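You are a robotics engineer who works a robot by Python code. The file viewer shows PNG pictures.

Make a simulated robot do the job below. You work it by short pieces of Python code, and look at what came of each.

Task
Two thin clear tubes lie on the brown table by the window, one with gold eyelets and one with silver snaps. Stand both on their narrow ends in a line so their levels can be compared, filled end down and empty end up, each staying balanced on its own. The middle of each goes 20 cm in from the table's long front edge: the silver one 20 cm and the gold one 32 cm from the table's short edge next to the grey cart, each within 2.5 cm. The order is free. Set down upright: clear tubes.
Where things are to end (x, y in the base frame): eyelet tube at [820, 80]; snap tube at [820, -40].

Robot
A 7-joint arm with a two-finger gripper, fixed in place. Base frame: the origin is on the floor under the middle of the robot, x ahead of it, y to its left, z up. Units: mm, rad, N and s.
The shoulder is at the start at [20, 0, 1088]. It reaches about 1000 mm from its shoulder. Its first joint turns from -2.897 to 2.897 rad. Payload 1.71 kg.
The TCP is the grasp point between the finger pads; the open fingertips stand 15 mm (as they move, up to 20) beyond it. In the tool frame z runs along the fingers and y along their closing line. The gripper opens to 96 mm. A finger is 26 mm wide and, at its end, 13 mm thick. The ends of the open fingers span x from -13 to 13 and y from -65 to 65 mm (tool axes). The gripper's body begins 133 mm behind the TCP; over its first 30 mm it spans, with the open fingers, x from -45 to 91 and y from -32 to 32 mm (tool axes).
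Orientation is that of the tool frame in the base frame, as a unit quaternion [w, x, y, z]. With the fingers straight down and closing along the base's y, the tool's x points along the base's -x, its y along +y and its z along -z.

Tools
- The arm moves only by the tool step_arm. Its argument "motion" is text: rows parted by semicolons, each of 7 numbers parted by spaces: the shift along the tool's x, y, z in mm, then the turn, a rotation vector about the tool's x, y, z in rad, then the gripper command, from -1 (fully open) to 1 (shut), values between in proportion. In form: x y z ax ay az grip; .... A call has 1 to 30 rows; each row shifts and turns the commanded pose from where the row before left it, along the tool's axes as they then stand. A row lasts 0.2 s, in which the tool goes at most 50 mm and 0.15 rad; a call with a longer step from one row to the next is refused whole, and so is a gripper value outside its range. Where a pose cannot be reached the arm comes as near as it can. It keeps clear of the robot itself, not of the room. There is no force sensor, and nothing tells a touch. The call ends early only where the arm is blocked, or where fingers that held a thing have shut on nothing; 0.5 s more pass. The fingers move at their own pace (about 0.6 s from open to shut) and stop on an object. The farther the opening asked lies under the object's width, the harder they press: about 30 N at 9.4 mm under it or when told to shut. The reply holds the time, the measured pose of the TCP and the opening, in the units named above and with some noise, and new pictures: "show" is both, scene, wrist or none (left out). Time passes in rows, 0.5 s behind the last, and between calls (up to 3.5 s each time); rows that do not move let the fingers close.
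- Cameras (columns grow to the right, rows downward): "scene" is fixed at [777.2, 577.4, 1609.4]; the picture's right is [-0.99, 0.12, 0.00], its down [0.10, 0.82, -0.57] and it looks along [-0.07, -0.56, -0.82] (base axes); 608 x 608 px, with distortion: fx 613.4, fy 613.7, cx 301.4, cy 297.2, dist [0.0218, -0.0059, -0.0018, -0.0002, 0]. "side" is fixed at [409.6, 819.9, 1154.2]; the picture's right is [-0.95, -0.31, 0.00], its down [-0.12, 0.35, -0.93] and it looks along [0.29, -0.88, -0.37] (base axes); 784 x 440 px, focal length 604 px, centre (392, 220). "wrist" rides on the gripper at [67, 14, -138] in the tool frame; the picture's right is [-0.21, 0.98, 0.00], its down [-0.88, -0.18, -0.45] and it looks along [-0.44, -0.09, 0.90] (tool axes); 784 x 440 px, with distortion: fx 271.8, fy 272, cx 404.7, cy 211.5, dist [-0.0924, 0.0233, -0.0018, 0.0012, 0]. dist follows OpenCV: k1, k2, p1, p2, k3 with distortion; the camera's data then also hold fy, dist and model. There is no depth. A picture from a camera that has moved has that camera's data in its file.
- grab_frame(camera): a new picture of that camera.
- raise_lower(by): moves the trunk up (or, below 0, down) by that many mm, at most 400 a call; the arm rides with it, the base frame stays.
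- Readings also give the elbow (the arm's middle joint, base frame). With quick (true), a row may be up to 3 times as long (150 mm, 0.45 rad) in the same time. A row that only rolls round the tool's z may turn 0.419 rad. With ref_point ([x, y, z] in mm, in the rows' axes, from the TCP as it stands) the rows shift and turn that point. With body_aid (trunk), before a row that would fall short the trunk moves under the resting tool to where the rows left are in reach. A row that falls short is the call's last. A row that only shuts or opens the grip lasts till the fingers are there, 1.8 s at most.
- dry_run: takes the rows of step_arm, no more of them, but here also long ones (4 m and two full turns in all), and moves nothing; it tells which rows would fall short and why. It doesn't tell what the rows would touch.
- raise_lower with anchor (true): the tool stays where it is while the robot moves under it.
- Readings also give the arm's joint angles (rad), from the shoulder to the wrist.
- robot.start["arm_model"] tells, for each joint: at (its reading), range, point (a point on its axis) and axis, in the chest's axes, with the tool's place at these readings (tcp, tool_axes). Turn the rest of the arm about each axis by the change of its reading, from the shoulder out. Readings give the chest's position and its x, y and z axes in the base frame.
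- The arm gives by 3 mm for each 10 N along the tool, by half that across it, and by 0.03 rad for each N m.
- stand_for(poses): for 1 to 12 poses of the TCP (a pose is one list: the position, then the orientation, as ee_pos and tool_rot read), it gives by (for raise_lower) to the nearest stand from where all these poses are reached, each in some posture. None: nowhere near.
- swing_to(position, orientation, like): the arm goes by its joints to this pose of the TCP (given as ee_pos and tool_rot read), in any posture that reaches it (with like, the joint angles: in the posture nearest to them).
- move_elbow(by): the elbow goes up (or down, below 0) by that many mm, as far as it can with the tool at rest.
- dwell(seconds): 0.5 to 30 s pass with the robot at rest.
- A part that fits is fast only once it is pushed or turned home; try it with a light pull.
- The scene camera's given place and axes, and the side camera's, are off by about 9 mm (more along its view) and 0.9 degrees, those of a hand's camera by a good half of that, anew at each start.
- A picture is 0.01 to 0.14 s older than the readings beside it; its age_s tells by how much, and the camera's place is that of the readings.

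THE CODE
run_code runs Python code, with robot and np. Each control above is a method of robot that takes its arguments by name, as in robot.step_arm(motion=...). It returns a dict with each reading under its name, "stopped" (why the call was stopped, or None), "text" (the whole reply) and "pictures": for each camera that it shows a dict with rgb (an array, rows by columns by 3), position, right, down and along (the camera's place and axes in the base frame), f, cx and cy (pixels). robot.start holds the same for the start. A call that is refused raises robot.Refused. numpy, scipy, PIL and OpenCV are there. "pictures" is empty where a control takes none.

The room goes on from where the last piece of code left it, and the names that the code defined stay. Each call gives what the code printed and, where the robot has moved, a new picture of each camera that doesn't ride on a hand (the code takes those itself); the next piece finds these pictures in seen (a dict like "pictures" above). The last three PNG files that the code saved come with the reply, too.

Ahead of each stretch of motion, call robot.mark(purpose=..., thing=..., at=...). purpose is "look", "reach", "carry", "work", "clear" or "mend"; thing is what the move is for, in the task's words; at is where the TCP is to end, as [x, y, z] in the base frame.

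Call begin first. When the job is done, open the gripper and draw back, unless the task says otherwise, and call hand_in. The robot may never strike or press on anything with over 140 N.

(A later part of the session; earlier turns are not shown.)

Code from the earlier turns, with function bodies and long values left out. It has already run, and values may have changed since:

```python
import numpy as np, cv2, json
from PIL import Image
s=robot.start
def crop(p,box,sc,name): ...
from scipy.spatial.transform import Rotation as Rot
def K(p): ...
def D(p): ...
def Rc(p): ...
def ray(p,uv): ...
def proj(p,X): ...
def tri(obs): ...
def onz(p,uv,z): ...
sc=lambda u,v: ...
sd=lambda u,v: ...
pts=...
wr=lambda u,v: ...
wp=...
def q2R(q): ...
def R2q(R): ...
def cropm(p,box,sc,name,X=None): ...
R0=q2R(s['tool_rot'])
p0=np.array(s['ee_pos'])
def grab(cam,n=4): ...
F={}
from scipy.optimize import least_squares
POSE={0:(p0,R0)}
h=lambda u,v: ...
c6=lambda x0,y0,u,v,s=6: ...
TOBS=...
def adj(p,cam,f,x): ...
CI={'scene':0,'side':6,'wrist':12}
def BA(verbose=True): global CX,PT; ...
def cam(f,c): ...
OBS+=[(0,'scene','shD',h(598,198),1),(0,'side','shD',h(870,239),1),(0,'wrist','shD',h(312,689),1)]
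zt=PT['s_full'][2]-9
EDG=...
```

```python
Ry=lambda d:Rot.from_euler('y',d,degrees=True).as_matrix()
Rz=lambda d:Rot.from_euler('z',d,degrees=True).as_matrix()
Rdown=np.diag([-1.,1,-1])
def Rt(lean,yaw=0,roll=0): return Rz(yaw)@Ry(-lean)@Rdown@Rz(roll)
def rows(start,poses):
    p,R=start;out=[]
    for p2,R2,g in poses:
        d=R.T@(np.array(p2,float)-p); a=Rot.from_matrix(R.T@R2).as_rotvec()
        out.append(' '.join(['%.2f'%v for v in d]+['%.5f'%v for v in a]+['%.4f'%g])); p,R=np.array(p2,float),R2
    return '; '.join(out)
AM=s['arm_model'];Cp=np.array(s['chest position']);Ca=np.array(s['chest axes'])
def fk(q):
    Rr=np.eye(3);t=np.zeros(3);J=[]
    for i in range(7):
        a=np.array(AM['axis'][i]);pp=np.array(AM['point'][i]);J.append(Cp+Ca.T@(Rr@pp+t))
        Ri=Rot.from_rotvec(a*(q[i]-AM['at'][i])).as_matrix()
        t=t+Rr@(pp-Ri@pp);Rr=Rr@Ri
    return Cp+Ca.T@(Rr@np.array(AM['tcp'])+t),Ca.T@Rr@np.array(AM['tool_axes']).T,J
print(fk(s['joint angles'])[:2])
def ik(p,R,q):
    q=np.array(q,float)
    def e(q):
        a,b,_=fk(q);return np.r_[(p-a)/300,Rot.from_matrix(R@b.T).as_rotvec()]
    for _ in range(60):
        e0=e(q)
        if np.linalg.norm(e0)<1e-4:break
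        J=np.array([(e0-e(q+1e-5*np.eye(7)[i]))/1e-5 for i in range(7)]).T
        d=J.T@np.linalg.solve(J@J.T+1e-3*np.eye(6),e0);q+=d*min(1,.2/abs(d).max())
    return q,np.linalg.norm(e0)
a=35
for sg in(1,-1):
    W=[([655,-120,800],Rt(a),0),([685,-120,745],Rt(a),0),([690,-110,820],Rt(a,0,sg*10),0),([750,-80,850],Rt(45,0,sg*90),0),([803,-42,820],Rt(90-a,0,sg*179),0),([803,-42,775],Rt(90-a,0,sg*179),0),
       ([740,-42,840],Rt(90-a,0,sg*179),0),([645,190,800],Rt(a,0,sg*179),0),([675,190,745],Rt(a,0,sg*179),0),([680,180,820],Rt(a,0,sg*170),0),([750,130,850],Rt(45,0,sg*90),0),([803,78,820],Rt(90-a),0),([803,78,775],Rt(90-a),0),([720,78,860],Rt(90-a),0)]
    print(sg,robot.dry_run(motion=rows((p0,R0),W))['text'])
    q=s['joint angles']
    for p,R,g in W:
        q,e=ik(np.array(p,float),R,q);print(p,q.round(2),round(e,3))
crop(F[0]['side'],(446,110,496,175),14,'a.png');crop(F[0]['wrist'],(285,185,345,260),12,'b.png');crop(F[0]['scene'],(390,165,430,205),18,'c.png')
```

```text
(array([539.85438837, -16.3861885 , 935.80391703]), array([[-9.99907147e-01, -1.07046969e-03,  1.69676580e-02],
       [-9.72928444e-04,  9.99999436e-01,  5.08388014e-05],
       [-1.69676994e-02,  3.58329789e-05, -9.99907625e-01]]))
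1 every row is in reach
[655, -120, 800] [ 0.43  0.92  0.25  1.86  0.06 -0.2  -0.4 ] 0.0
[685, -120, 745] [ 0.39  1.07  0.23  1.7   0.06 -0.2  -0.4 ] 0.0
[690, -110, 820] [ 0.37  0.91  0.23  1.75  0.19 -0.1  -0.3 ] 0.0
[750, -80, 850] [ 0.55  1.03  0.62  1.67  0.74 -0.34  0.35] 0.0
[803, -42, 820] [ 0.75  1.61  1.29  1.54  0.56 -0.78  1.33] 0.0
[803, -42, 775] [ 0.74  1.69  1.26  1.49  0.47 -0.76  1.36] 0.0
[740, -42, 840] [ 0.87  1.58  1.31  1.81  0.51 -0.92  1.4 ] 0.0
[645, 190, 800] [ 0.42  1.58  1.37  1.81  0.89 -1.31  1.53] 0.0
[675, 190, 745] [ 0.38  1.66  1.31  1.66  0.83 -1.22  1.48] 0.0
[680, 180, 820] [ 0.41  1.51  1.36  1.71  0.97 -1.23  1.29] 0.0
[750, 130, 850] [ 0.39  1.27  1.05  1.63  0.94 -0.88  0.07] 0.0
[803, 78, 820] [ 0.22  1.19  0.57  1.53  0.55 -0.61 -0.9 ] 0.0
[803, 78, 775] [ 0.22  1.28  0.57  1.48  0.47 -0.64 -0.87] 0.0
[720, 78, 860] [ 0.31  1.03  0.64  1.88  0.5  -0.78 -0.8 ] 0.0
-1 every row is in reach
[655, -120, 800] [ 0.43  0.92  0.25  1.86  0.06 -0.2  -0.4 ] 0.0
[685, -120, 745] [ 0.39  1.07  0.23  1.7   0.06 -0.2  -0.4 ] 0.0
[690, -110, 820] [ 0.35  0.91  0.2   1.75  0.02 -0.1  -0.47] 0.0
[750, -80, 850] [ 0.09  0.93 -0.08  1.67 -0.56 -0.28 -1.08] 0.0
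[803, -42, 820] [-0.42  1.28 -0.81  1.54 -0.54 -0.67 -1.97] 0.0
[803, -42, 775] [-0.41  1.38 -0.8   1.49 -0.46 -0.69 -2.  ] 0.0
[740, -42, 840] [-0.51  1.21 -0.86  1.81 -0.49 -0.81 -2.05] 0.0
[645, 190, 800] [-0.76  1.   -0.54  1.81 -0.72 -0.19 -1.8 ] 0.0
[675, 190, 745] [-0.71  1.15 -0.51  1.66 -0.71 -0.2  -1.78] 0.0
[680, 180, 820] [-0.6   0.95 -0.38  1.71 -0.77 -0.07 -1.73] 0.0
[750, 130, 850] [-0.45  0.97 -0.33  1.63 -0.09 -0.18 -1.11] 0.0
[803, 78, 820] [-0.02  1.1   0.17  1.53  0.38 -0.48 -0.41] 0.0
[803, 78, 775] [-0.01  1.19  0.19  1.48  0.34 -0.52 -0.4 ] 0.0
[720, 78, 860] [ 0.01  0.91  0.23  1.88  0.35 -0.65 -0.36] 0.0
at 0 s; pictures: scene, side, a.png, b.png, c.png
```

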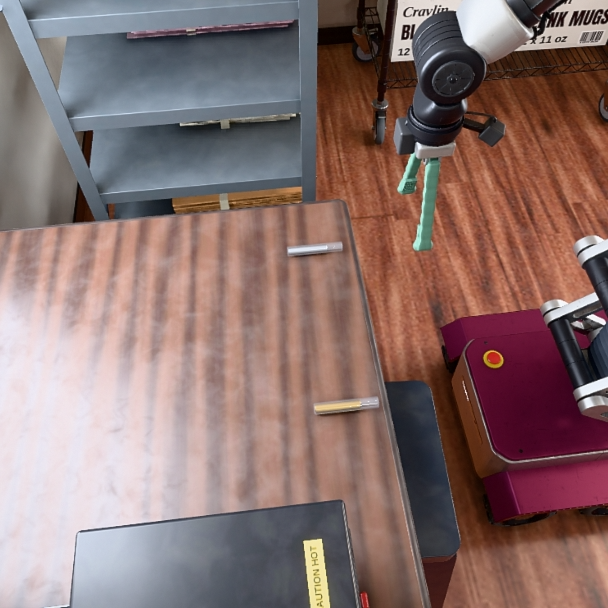

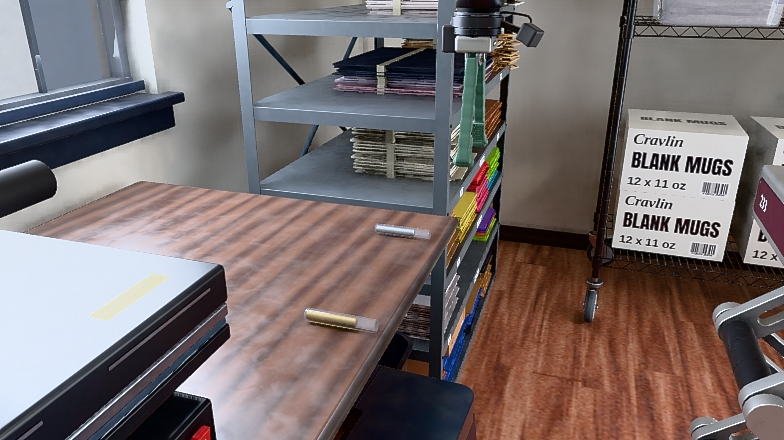

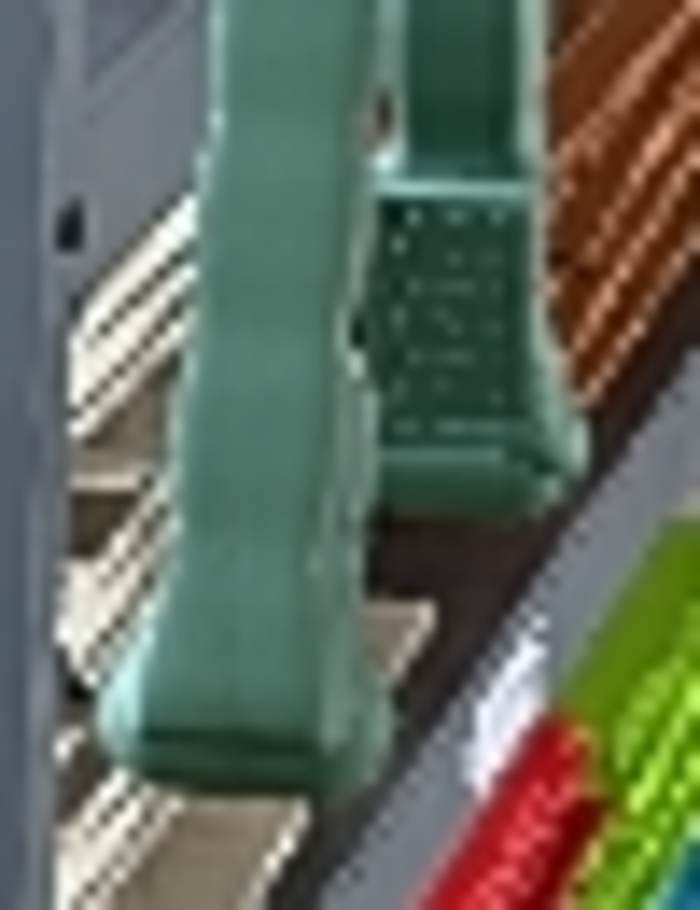

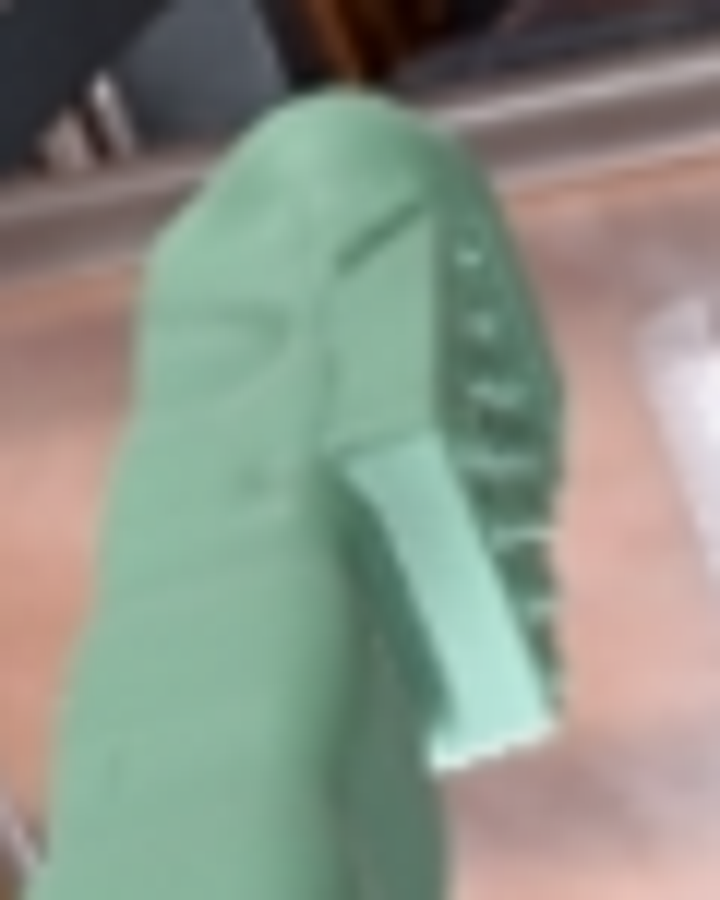

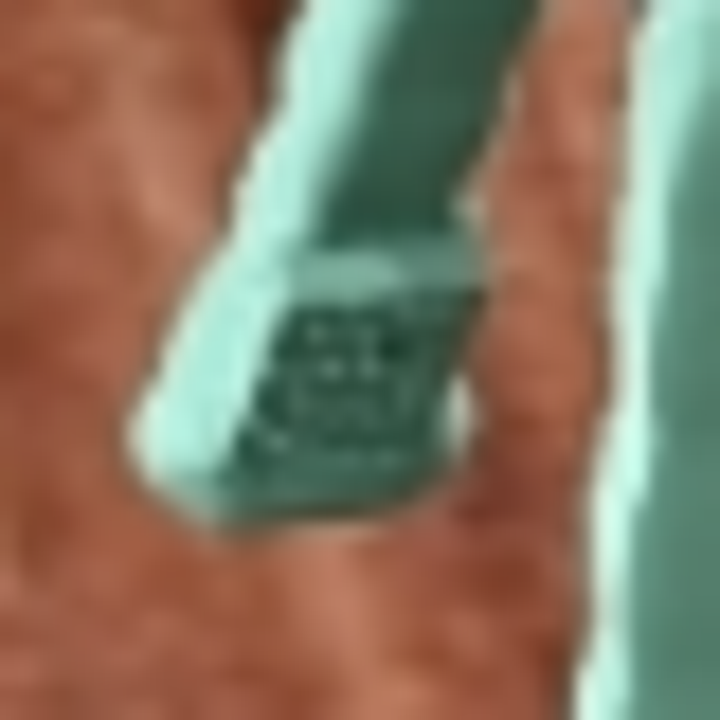

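```python
from scipy.spatial.transform import Slerp
def sl(Ra,Rb,t): return Ra@Rot.from_rotvec(t*Rot.from_matrix(Ra.T@Rb).as_rotvec()).as_matrix()
a=12
Rg=Rt(a)
for yw in (25,35):
    Rp1=Rt(90-a,-yw,180);Rp2=Rt(90-a,yw,180)
    print(Rp1@Rg.T@[1,0,0], np.degrees(Rot.from_matrix(Rp1@Rg.T).as_rotvec()))
    W=[([663,190,800],Rg,0),([675,190,743],Rg,0),([675,190,790],Rg,0),([720,160,850],sl(Rg,Rp1,.33),0),([780,110,850],sl(Rg,Rp1,.66),0),([808,83,810],Rp1,0),([808,83,776],Rp1,0),
       ([750,110,810],Rp1,0),([700,50,850],sl(Rg,Rp1,.66),0),([680,-60,850],sl(Rg,Rp1,.33),0),([673,-120,800],Rg,0),([685,-120,743],Rg,0)]
    W2=[([673,-120,800],Rg,0),([685,-120,743],Rg,0),([685,-120,790],Rg,0),([720,-100,850],sl(Rg,Rp2,.33),0),([780,-70,850],sl(Rg,Rp2,.66),0),([808,-47,810],Rp2,0),([808,-47,776],Rp2,0),([720,-90,830],Rp2,0)]
    for WW in(W,W2):
        print(yw,robot.dry_run(motion=rows((p0,R0),WW))['text'])
        q=s['joint angles']
        for p,R,g in WW:
            q,e=ik(np.array(p,float),R,q);J=fk(q)[2];print(p,q.round(2),round(e,3),J[3].round(),J[5].round())
```

```text
[-1.77297540e-16 -6.05823041e-17 -1.00000000e+00] [-113.44377621   25.1498797   113.44377621]
25 every row is in reach
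[663, 190, 800] [-0.38  1.01 -0.12  1.38  0.07  0.56  0.27] 0.0 [ 357.  131. 1270.] [ 610.  190. 1051.]
[675, 190, 743] [-0.37  1.13 -0.11  1.3   0.07  0.52  0.27] 0.0 [ 377.  134. 1223.] [622. 190. 994.]
[675, 190, 790] [-0.37  1.05 -0.12  1.32  0.07  0.57  0.27] 0.0 [ 364.  130. 1255.] [ 622.  190. 1041.]
[720, 160, 850] [-0.53  1.21 -0.29  0.9  -0.35  1.06 -0.13] 0.0 [ 361.  188. 1197.] [ 659.  285. 1066.]
[780, 110, 850] [-0.63  1.34 -0.49  0.97 -0.79  0.87 -0.51] 0.0 [ 353.  222. 1146.] [640. 285. 976.]
[808, 83, 810] [-0.9   1.72 -1.14  1.32 -1.63  0.25  0.09] 0.0 [ 292.  290. 1013.] [580. 189. 863.]
[808, 83, 776] [-0.88  1.76 -1.1   1.26 -1.53  0.3   0.01] 0.0 [297. 279. 994.] [580. 189. 829.]
[750, 110, 810] [-1.08  1.74 -1.15  1.52 -1.74  0.22  0.3 ] 0.0 [ 236.  332. 1006.] [522. 216. 863.]
[700, 50, 850] [-0.81  1.22 -0.69  1.5  -0.86  0.55 -0.26] 0.0 [ 305.  265. 1197.] [560. 225. 976.]
[680, -60, 850] [-0.34  0.98 -0.39  1.47 -0.41  0.58 -0.26] 0.0 [ 359.  105. 1281.] [ 619.   65. 1066.]
[673, -120, 800] [ 0.2   0.99  0.    1.42  0.08  0.53 -0.26] 0.0 [ 371.  -70. 1277.] [ 620. -120. 1051.]
[685, -120, 743] [ 0.2   1.12  0.    1.34  0.08  0.49 -0.26] 0.0 [ 391.  -73. 1230.] [ 632. -120.  994.]
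25 every row is in reach
[673, -120, 800] [ 0.19  0.99 -0.02  1.42  0.11  0.53 -0.28] 0.0 [ 371.  -67. 1277.] [ 620. -120. 1051.]
[685, -120, 743] [ 0.18  1.12 -0.02  1.34  0.11  0.49 -0.28] 0.0 [ 392.  -70. 1230.] [ 632. -120.  994.]
[685, -120, 790] [ 0.18  1.03 -0.02  1.36  0.11  0.55 -0.28] 0.0 [ 379.  -67. 1262.] [ 632. -120. 1041.]
[720, -100, 850] [0.41 1.12 0.16 1.06 0.53 0.96 0.09] 0.0 [ 370. -146. 1227.] [ 659. -225. 1066.]
[780, -70, 850] [0.55 1.28 0.37 1.07 0.99 0.84 0.4 ] 0.0 [ 365. -195. 1169.] [ 640. -245.  976.]
[808, -47, 810] [ 0.76  1.55  0.87  1.37  1.97  0.48 -0.17] 0.0 [ 332. -257. 1070.] [ 580. -153.  863.]
[808, -47, 776] [ 0.75  1.62  0.86  1.31  1.91  0.5  -0.14] 0.0 [ 334. -251. 1042.] [ 580. -153.  829.]
[720, -90, 830] [ 0.98  1.45  0.84  1.69  2.02  0.56 -0.3 ] 0.0 [ 269. -318. 1109.] [ 492. -196.  883.]
[-1.93235613e-16 -5.75375125e-18 -1.00000000e+00] [-107.28348816   33.82635388  107.28348816]
35 every row is in reach
[663, 190, 800] [-0.38  1.01 -0.12  1.38  0.07  0.56  0.27] 0.0 [ 357.  131. 1270.] [ 610.  190. 1051.]
[675, 190, 743] [-0.37  1.13 -0.11  1.3   0.07  0.52  0.27] 0.0 [ 377.  134. 1223.] [622. 190. 994.]
[675, 190, 790] [-0.37  1.05 -0.12  1.32  0.07  0.57  0.27] 0.0 [ 364.  130. 1255.] [ 622.  190. 1041.]
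[720, 160, 850] [-0.5   1.25 -0.26  0.78 -0.32  1.17 -0.15] 0.0 [ 371.  179. 1180.] [ 675.  284. 1071.]
[780, 110, 850] [-0.56  1.42 -0.43  0.71 -0.69  1.1  -0.64] 0.0 [ 369.  202. 1112.] [668. 299. 983.]
[808, 83, 810] [-0.77  1.57 -0.81  1.15 -1.24  0.57 -0.54] 0.0 [ 329.  259. 1063.] [602. 227. 863.]
[808, 83, 776] [-0.74  1.63 -0.79  1.07 -1.22  0.6  -0.54] 0.0 [ 334.  250. 1036.] [602. 227. 829.]
[750, 110, 810] [-0.93  1.54 -0.84  1.37 -1.27  0.55 -0.4 ] 0.0 [ 284.  306. 1075.] [544. 254. 863.]
[700, 50, 850] [-0.73  1.21 -0.58  1.36 -0.75  0.75 -0.39] 0.0 [ 325.  242. 1198.] [588. 239. 983.]
[680, -60, 850] [-0.32  1.   -0.37  1.39 -0.34  0.68 -0.31] 0.0 [ 365.   99. 1274.] [ 635.   64. 1071.]
[673, -120, 800] [ 0.18  0.99 -0.03  1.42  0.12  0.53 -0.29] 0.0 [ 371.  -66. 1277.] [ 620. -120. 1051.]
[685, -120, 743] [ 0.18  1.12 -0.02  1.34  0.13  0.49 -0.29] 0.0 [ 392.  -69. 1230.] [ 632. -120.  994.]
35 every row is in reach
[673, -120, 800] [ 0.19  0.99 -0.02  1.42  0.11  0.53 -0.28] 0.0 [ 371.  -67. 1277.] [ 620. -120. 1051.]
[685, -120, 743] [ 0.18  1.12 -0.02  1.34  0.11  0.49 -0.28] 0.0 [ 392.  -70. 1230.] [ 632. -120.  994.]
[685, -120, 790] [ 0.18  1.03 -0.02  1.36  0.11  0.55 -0.28] 0.0 [ 379.  -67. 1262.] [ 632. -120. 1041.]
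[720, -100, 850] [0.38 1.16 0.12 0.96 0.49 1.07 0.11] 0.0 [ 379. -139. 1213.] [ 675. -224. 1071.]
[780, -70, 850] [0.49 1.34 0.29 0.86 0.89 1.04 0.55] 0.0 [ 379. -179. 1142.] [ 668. -259.  983.]
[808, -47, 810] [0.68 1.5  0.69 1.22 1.52 0.62 0.38] 0.0 [ 350. -235. 1086.] [ 602. -191.  863.]
[808, -47, 776] [0.66 1.57 0.67 1.14 1.5  0.65 0.38] 0.0 [ 353. -227. 1058.] [ 602. -191.  829.]
[720, -90, 830] [0.9  1.4  0.7  1.55 1.58 0.65 0.19] 0.0 [ 288. -300. 1128.] [ 514. -234.  883.]
at 0 s; pictures: scene, side
```

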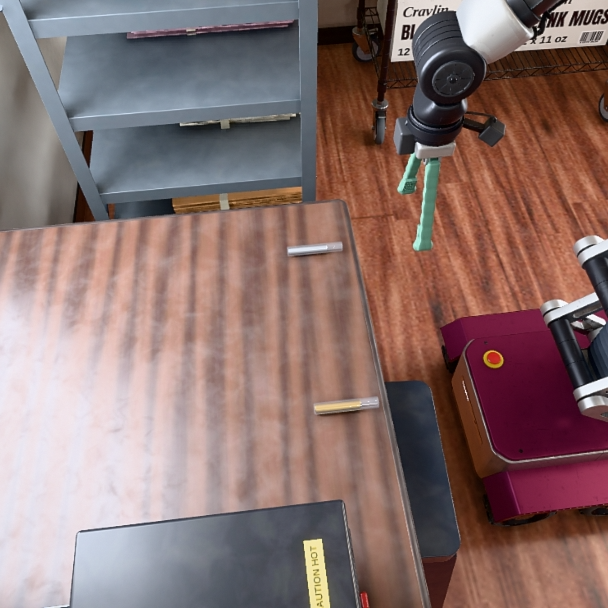

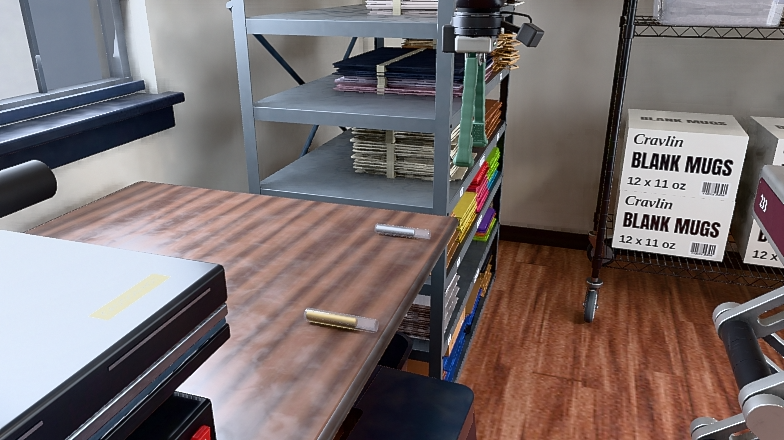

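```python
from math import comb
G=lambda gap:1-gap/48
CMD=[np.array(p0),R0.copy(),-1.0]
def bez(ctrl,t):
    n=len(ctrl)-1; return sum(comb(n,i)*t**i*(1-t)**(n-i)*np.array(c,float) for i,c in enumerate(ctrl))
def ease(n,k=None):
    k=k or max(1,n//3); v=np.array([min(1,(i+.7)/k,(n-i-.3)/k) for i in range(n)]); return np.cumsum(v)/v.sum()
def seg(start,ctrl,R2,g,n,k=None,rf=lambda t:t):
    p,R,g0=start
    return [(bez([p]+list(ctrl),t),sl(R,R2,rf(t)),g0+(g-g0)*t) for t in ease(n,k)]
def go(W):
    global CMD,last
    last=robot.step_arm(motion=rows(CMD[:2],W))
    CMD=[np.array(W[-1][0],float),W[-1][1],W[-1][2]]
    print(last['text']);print('stopped',last['stopped'])
    print('err',(np.array(last['ee_pos'])-CMD[0]).round(1),np.degrees(Rot.from_matrix(q2R(last['tool_rot'])@CMD[1].T).as_rotvec()).round(2))
def snap():
    f=max(F)+1; F[f]={c:grab(c,1) for c in('scene','side','wrist')}; POSE[f]=(np.array(last['ee_pos']),q2R(last['tool_rot']))
    print('frame',f,'cam in tool',(POSE[f][1].T@(F[f]['wrist']['position']-POSE[f][0])).round(1)); return f
Rg=Rt(12,-0.9)
pre=np.array([673,-119.5,792])
robot.mark(purpose='reach',thing='snap tube (silver)',at=pre.tolist())
go(seg(CMD,[[650,-110,890],pre],Rg,G(48),10))
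f=snap()
crop(F[f]['wrist'],(0,0,784,440),2,'a.png')
cropm(cam(f,'wrist'),(300,90,520,300),5,'b.png',[PT[k] for k in('s_full','s_lvl','s_empty')])
T=np.array([(0,36,17),(0,-27,19)])
cropm(cam(f,'side'),(360,150,470,260),9,'c.png',POSE[f][0]+T@POSE[f][1].T)
```

```text
clock: 3.4
ee_pos: [673.9, -120.2, 794.4]
tool_rot: [0.105, 0.006, 0.994, 0.0]
finger_gap: 47.2
joint angles: [0.199, 0.949, -0.005, 1.501, 0.108, 0.469, -0.278]
elbow: [362.7, -70.7, 1289.1]
joints allow a turn about the tool's z of: [4.014, -3.491]
trunk travel left (down, up): [-167.0, 219.0]
chest position: [18.1, -0.1, 1087.2]
chest axes: [[0.9999, 0.0, -0.0165], [0.0, 1.0, 0.0], [0.0165, 0.0, 0.9999]]
stopped None
err [ 0.9 -0.7  2.4] [ 0.07 -0.06  0.22]
[0. 0. 0.] [ 580.4 -104.9  914.8]
frame 1 cam in tool [  66.5   14.3 -137.3]
at 3 s; pictures: scene, side, a.png, b.png, c.png
```

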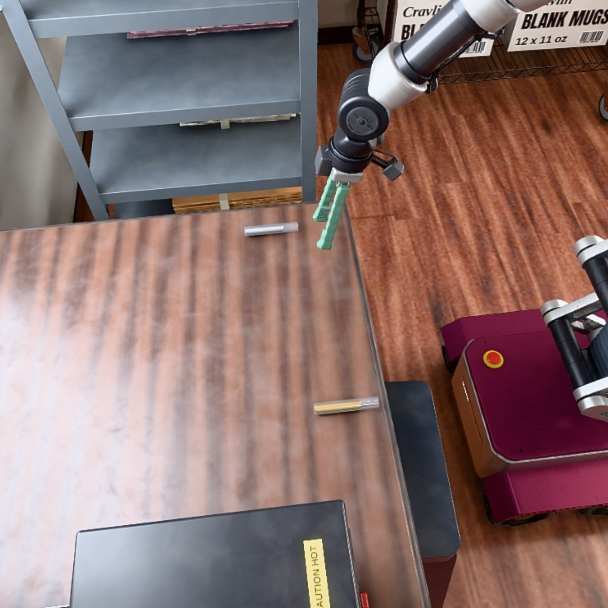

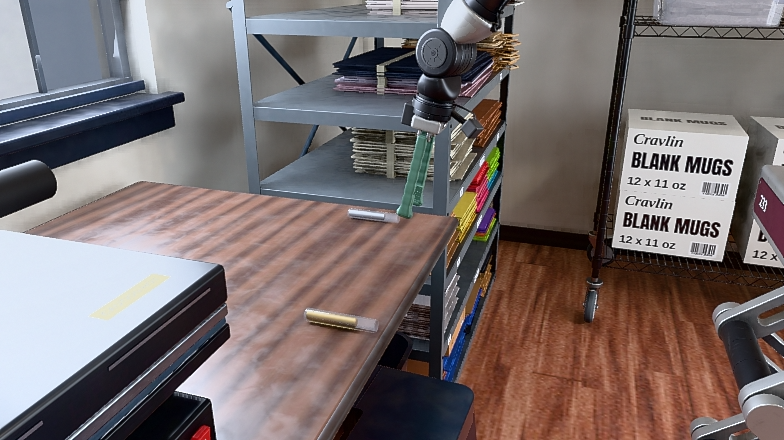

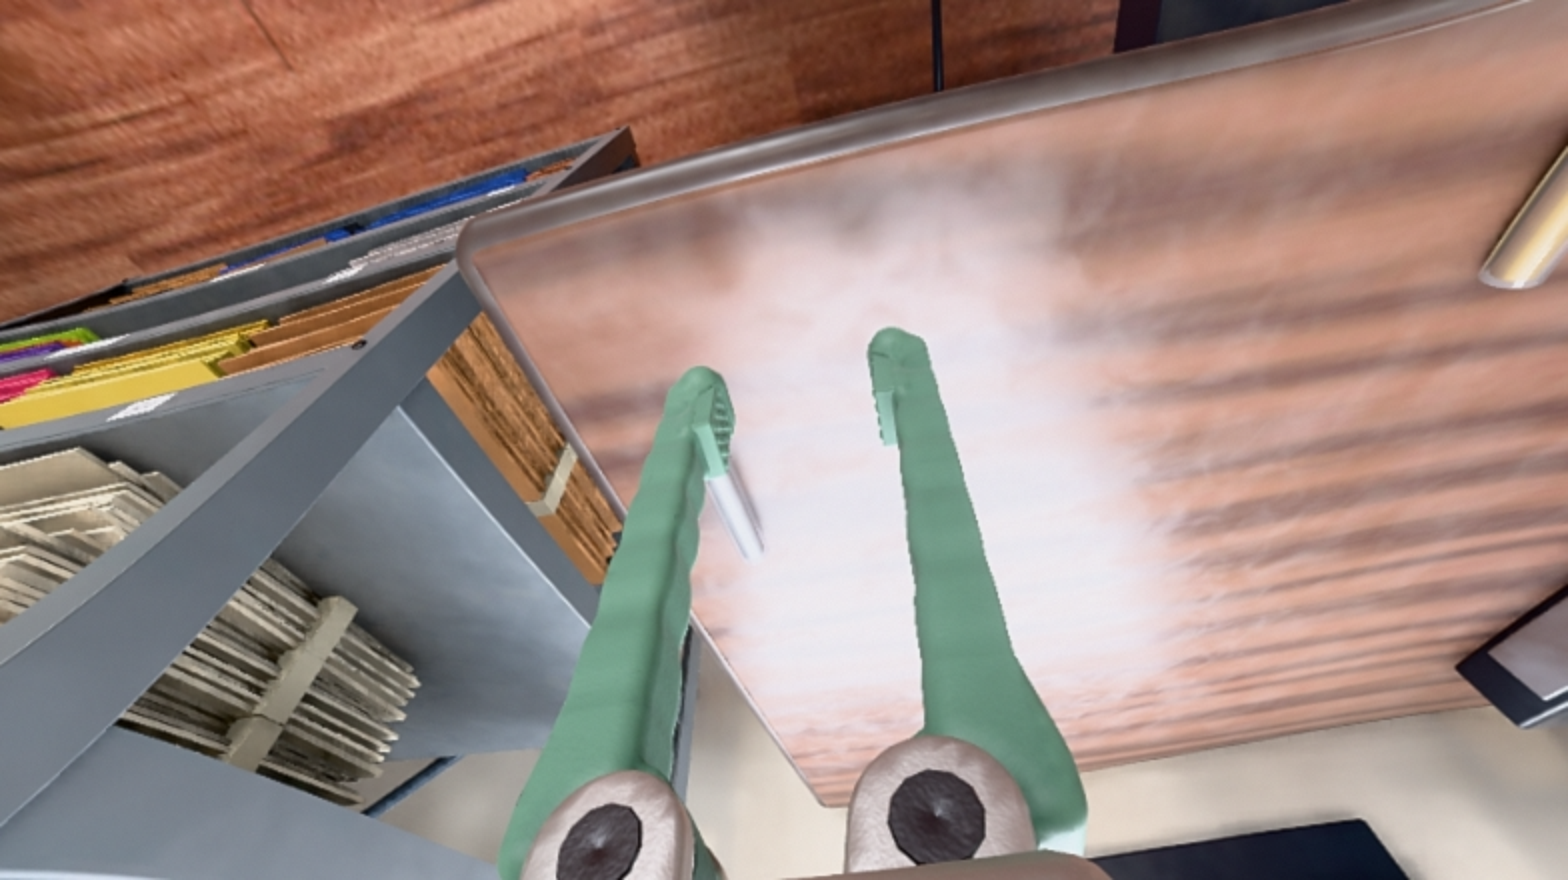

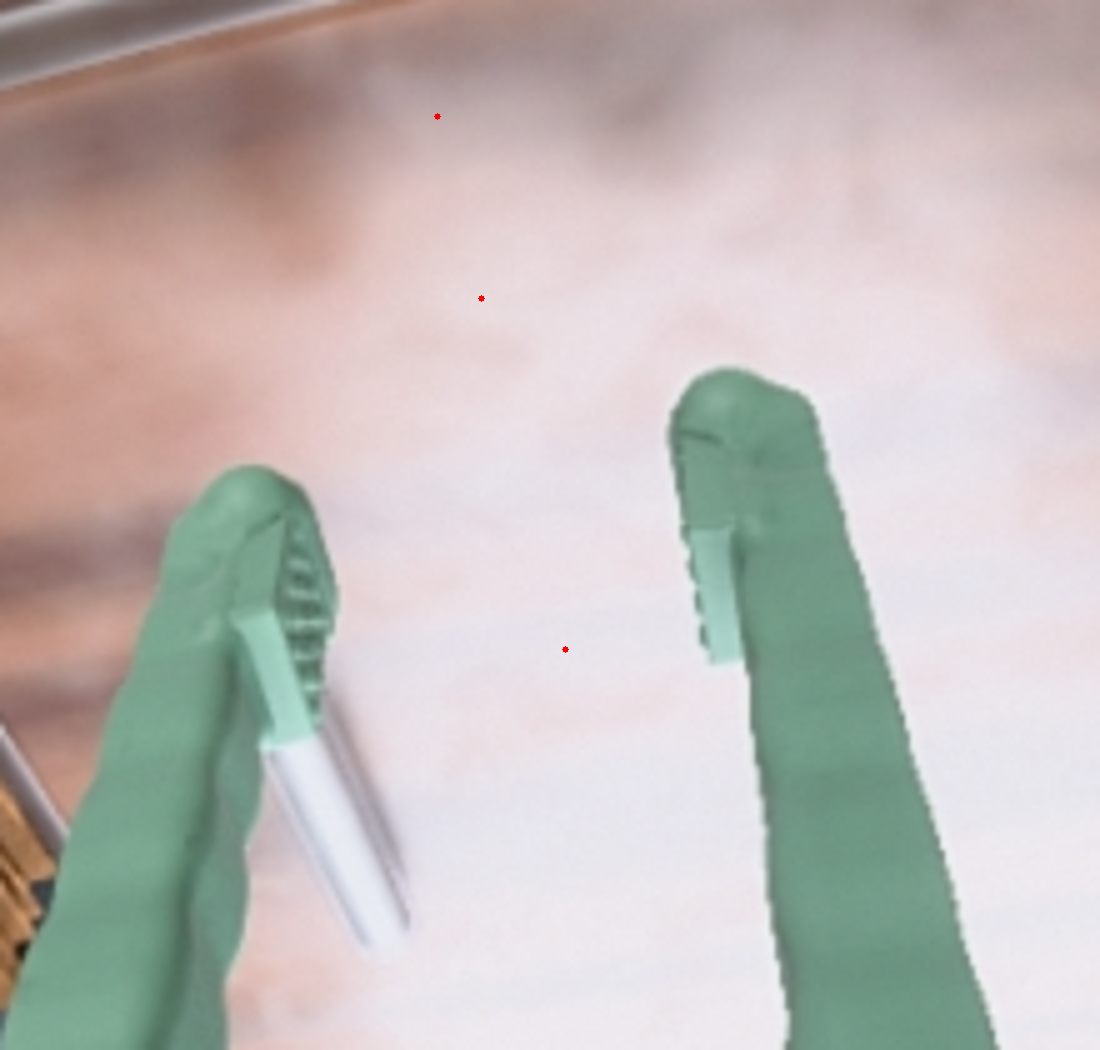

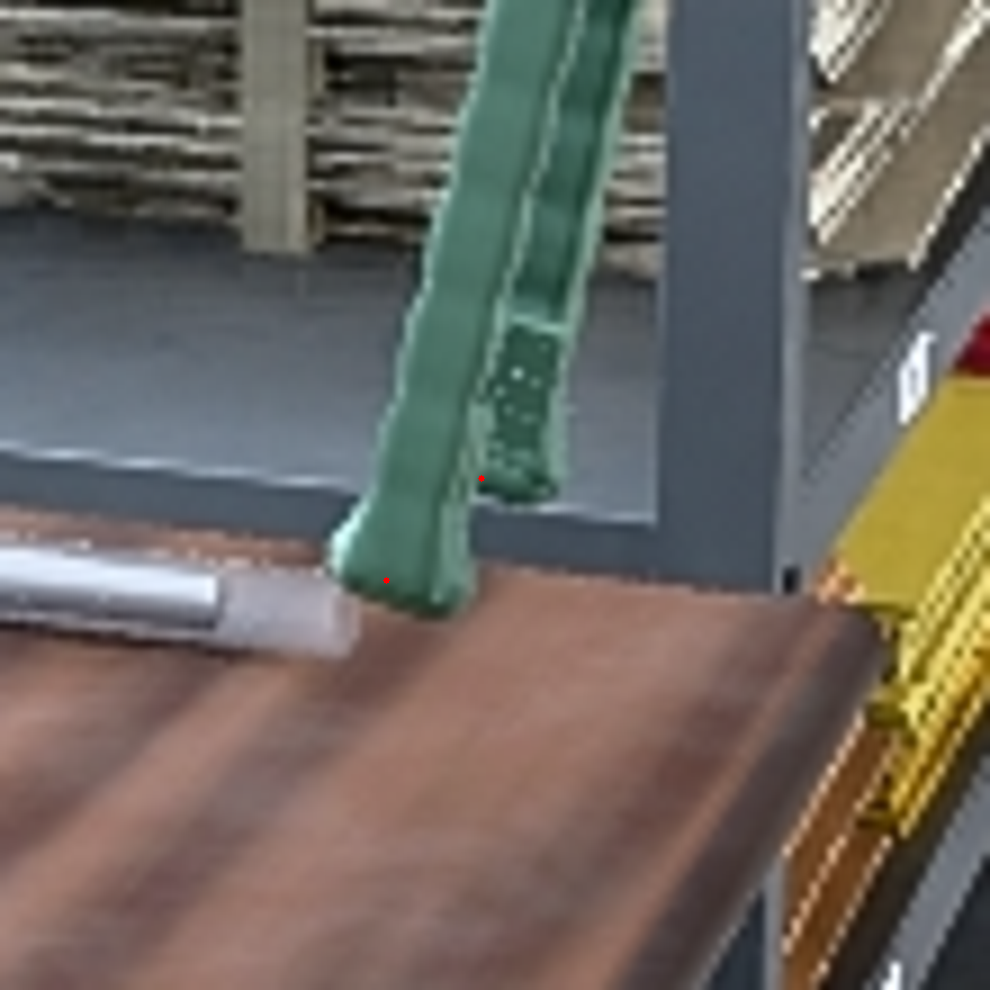

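```python
pn=grab('scene',1)
def cr(p,box,sc_): 
    im=Image.fromarray(p['rgb']).crop(box); return np.array(im.resize((im.width*sc_,im.height*sc_),Image.BICUBIC))
Image.fromarray(np.vstack([cr(F[1]['scene'],(235,205,345,260),10),cr(pn,(235,205,345,260),10)])).save('a.png')
pn2=grab('side',1)
Image.fromarray(np.vstack([cr(F[1]['side'],(335,185,435,235),10),cr(pn2,(335,185,435,235),10)])).save('b.png')
cropm(cam(1,'wrist'),(700,60,784,160),8,'c.png',[PT['g_full']])
```

```text
at 3 s; pictures: a.png, b.png, c.png
```

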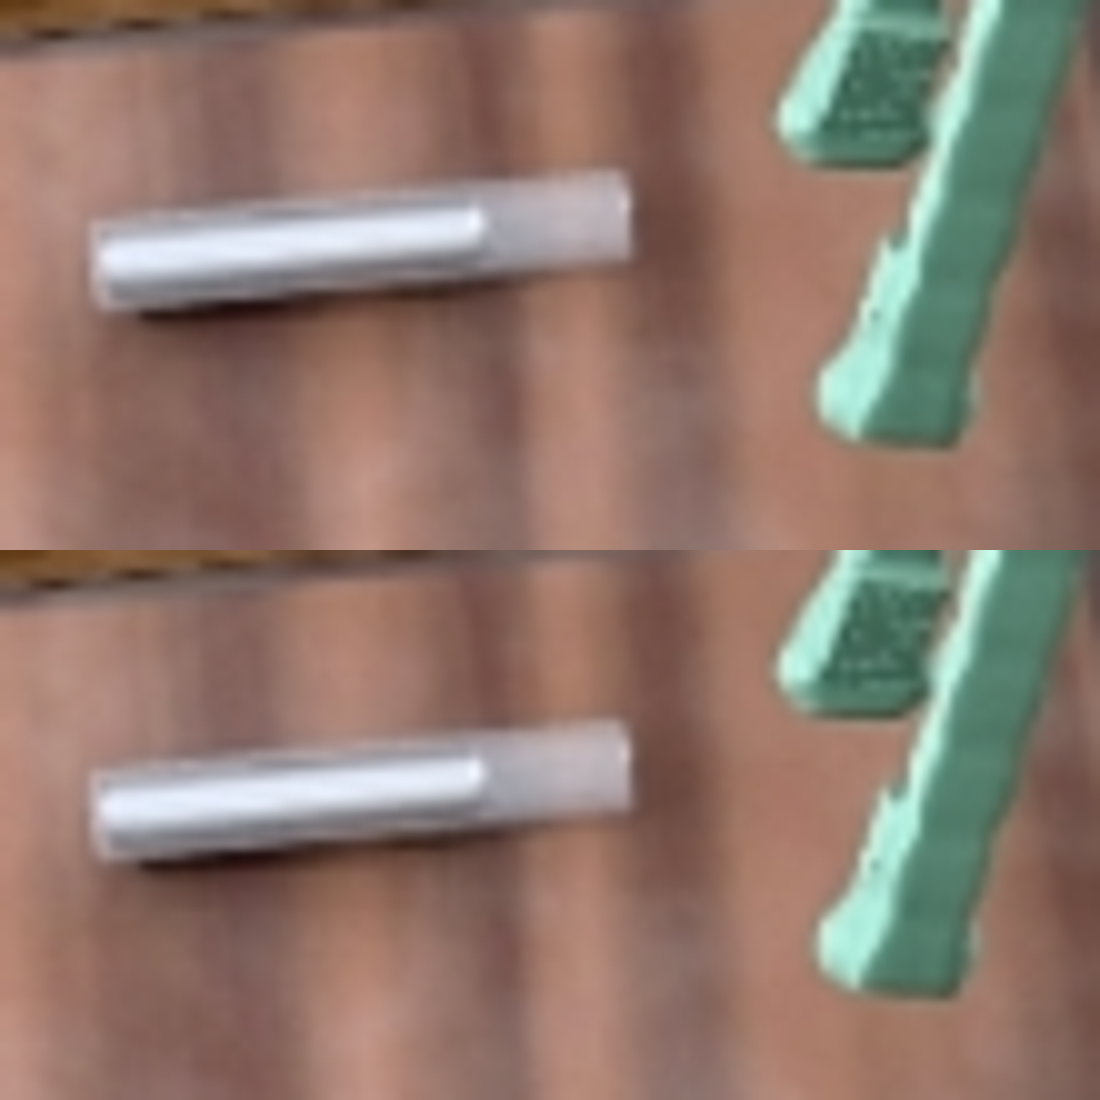

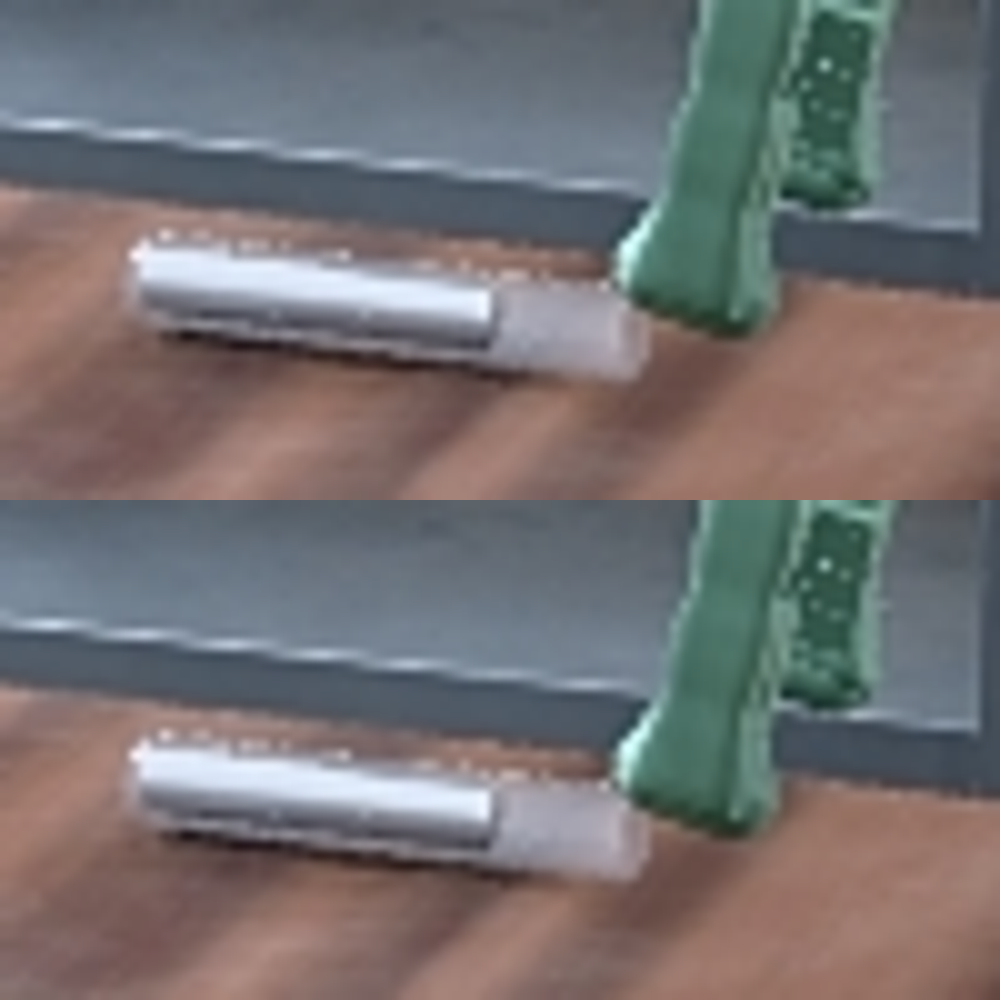

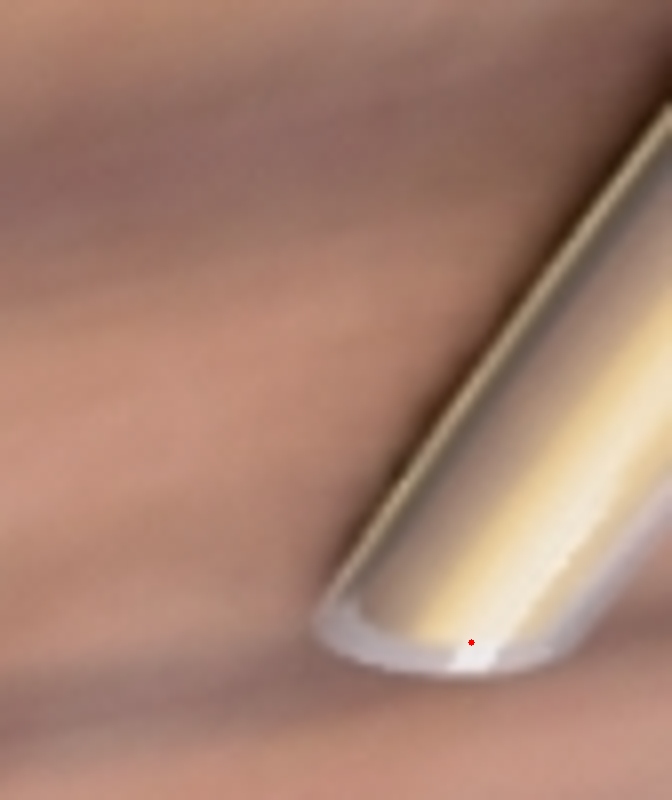

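```python
CAMT=np.array([66.7,14.0,-138.2]);
def camRT(): return Rot.from_matrix([Rc(F[f]['wrist'])@RAW[f][1] for f in F]).mean().as_matrix()
RAW=dict(POSE)
def pose_from_cam(p):
    R=Rot.from_matrix(Rc(p).T@camRT()).as_matrix(); return p['position']-R@CAMT,R
for f in F: POSE[f]=pose_from_cam(F[f]['wrist']); print(POSE[f][0],RAW[f][0])
def snap():
    f=max(F)+1; F[f]={c:grab(c,1) for c in('scene','side','wrist')}; RAW[f]=(np.array(last['ee_pos']),q2R(last['tool_rot']))
    for g in F: POSE[g]=pose_from_cam(F[g]['wrist'])
    print('frame',f,'cam in tool',(RAW[f][1].T@(F[f]['wrist']['position']-RAW[f][0])).round(1),'pose',POSE[f][0].round(1),'minus cmd',(POSE[f][0]-CMD[0]).round(1),np.degrees(Rot.from_matrix(POSE[f][1]@CMD[1].T).as_rotvec()).round(2)); return f
A_=lambda u,v:c6(235,205,u,v,10);B_=lambda u,v:c6(335,185,u,v,10)
OBS+=[(1,'scene','s_full2',A_(95,267),.5),(1,'scene','s_lvl2',A_(484,230),.5),(1,'scene','s_empty2',A_(631,216),.5),
 (1,'side','s_full2',B_(133,278),.6),(1,'side','s_lvl2',B_(497,317),.6),(1,'side','s_empty2',B_(640,333),.6),
 (1,'wrist','s_full2',c6(300,90,386,945,5),1.2),(1,'wrist','g_full',c6(700,60,440,640,8),1.0),
 (1,'wrist','shD',h(115,725),1.2),(1,'wrist','shA',h(399,405),1.2),
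 (0,'wrist','bolt',h(283,632),.7),(1,'wrist','bolt2',h(360,343),.7),(0,'wrist','bolt2',h(460,464),1),(1,'side','bolt2',c6(360,150,790,578,9),.7),(0,'side','bolt',h(902,252),1)]
TOBS+=[(1,'scene',(0,37,17),A_(905,445),.8),(1,'scene',(0,-26,18),A_(853,165),.8),(1,'side',(0,35,18),B_(680,321),.8)]
BA()
print(PT['s_full2']-PT['s_empty2'])
Image.fromarray(np.vstack([cr(F[0]['wrist'],(290,150,520,255),6),cr(F[1]['wrist'],(290,150,520,255),6)])).save('a.png')
```

```text
[554.90058544 -15.32659875 927.42464968] [554.4 -15.1 925.5]
[ 674.14579071 -119.99724975  793.44131768] [ 673.9 -120.2  794.4]
cost 131.74237222052895
[[ -2.9   6.3  -2.3  -0.8  13.6   7.2]
 [  4.4   3.3  -7.5   6.4  -5.3  10.1]
 [  2.6   5.6 -17.1  -2.2  -0.2   5.6]]
bolt [ 664.2 -361.7  870.4] [3.  7.  3.6]
bolt2 [ 658.6 -357.6  679.6] [1.8 4.5 3.6]
cast [  298.1 -1303.3   101.9] [ 6.2 30.  19.7]
g_empty [626.7 191.4 730.9] [1.3 1.7 1.8]
g_full [728.1 193.1 730.8] [1.3 1.8 1.8]
g_lvl [655.4 191.9 730.9] [1.3 1.7 1.8]
labA [767.7 419.3 894.7] [1.9 2.4 2.4]
labB [747.4 420.2 895.1] [1.9 2.4 2.3]
s_empty [ 639.1 -122.5  730.8] [1.  2.  1.8]
s_empty2 [ 715.7 -179.5  730.8] [1.2 2.3 1.8]
s_full [ 741.7 -123.   730.7] [1.1 2.  1.8]
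s_full2 [ 817.3 -178.2  730.7] [1.3 2.1 1.8]
s_lvl [ 668.3 -122.6  730.8] [1.  2.  1.8]
s_lvl2 [ 743.7 -178.9  730.7] [1.2 2.3 1.8]
shA [ 693.4 -351.   691. ] [1.9 4.6 3.7]
shB [1108.8 -346.   690.8] [3.6 5.5 3.8]
shC [1125.2 -382.6  852. ] [3.8 6.9 4.1]
shD [ 714.3 -387.8  851.1] [ 5.6 10.8  4. ]
  res (0, 'side', 's_full') [-0.  -1.1]
  res (0, 'side', 'g_empty') [-0.1  1.1]
  res (0, 'side', 'shC') [2.  9.3]
  res (0, 'scene', 'shD') [-11.4   3.2]
  res (0, 'side', 'shD') [-4.9 10.9]
  res (0, 'wrist', 'shD') [  5.2 -11.5]
  res (1, 'side', 's_full2') [-0.2 -1.2]
  res (1, 'wrist', 'shD') [-4.3  3.4]
  res (1, 'side', (0, 35, 18)) [ 0.1 -1.4]
[ 1.01577321e+02  1.31190661e+00 -2.69033390e-02]
at 3 s; pictures: a.png
```

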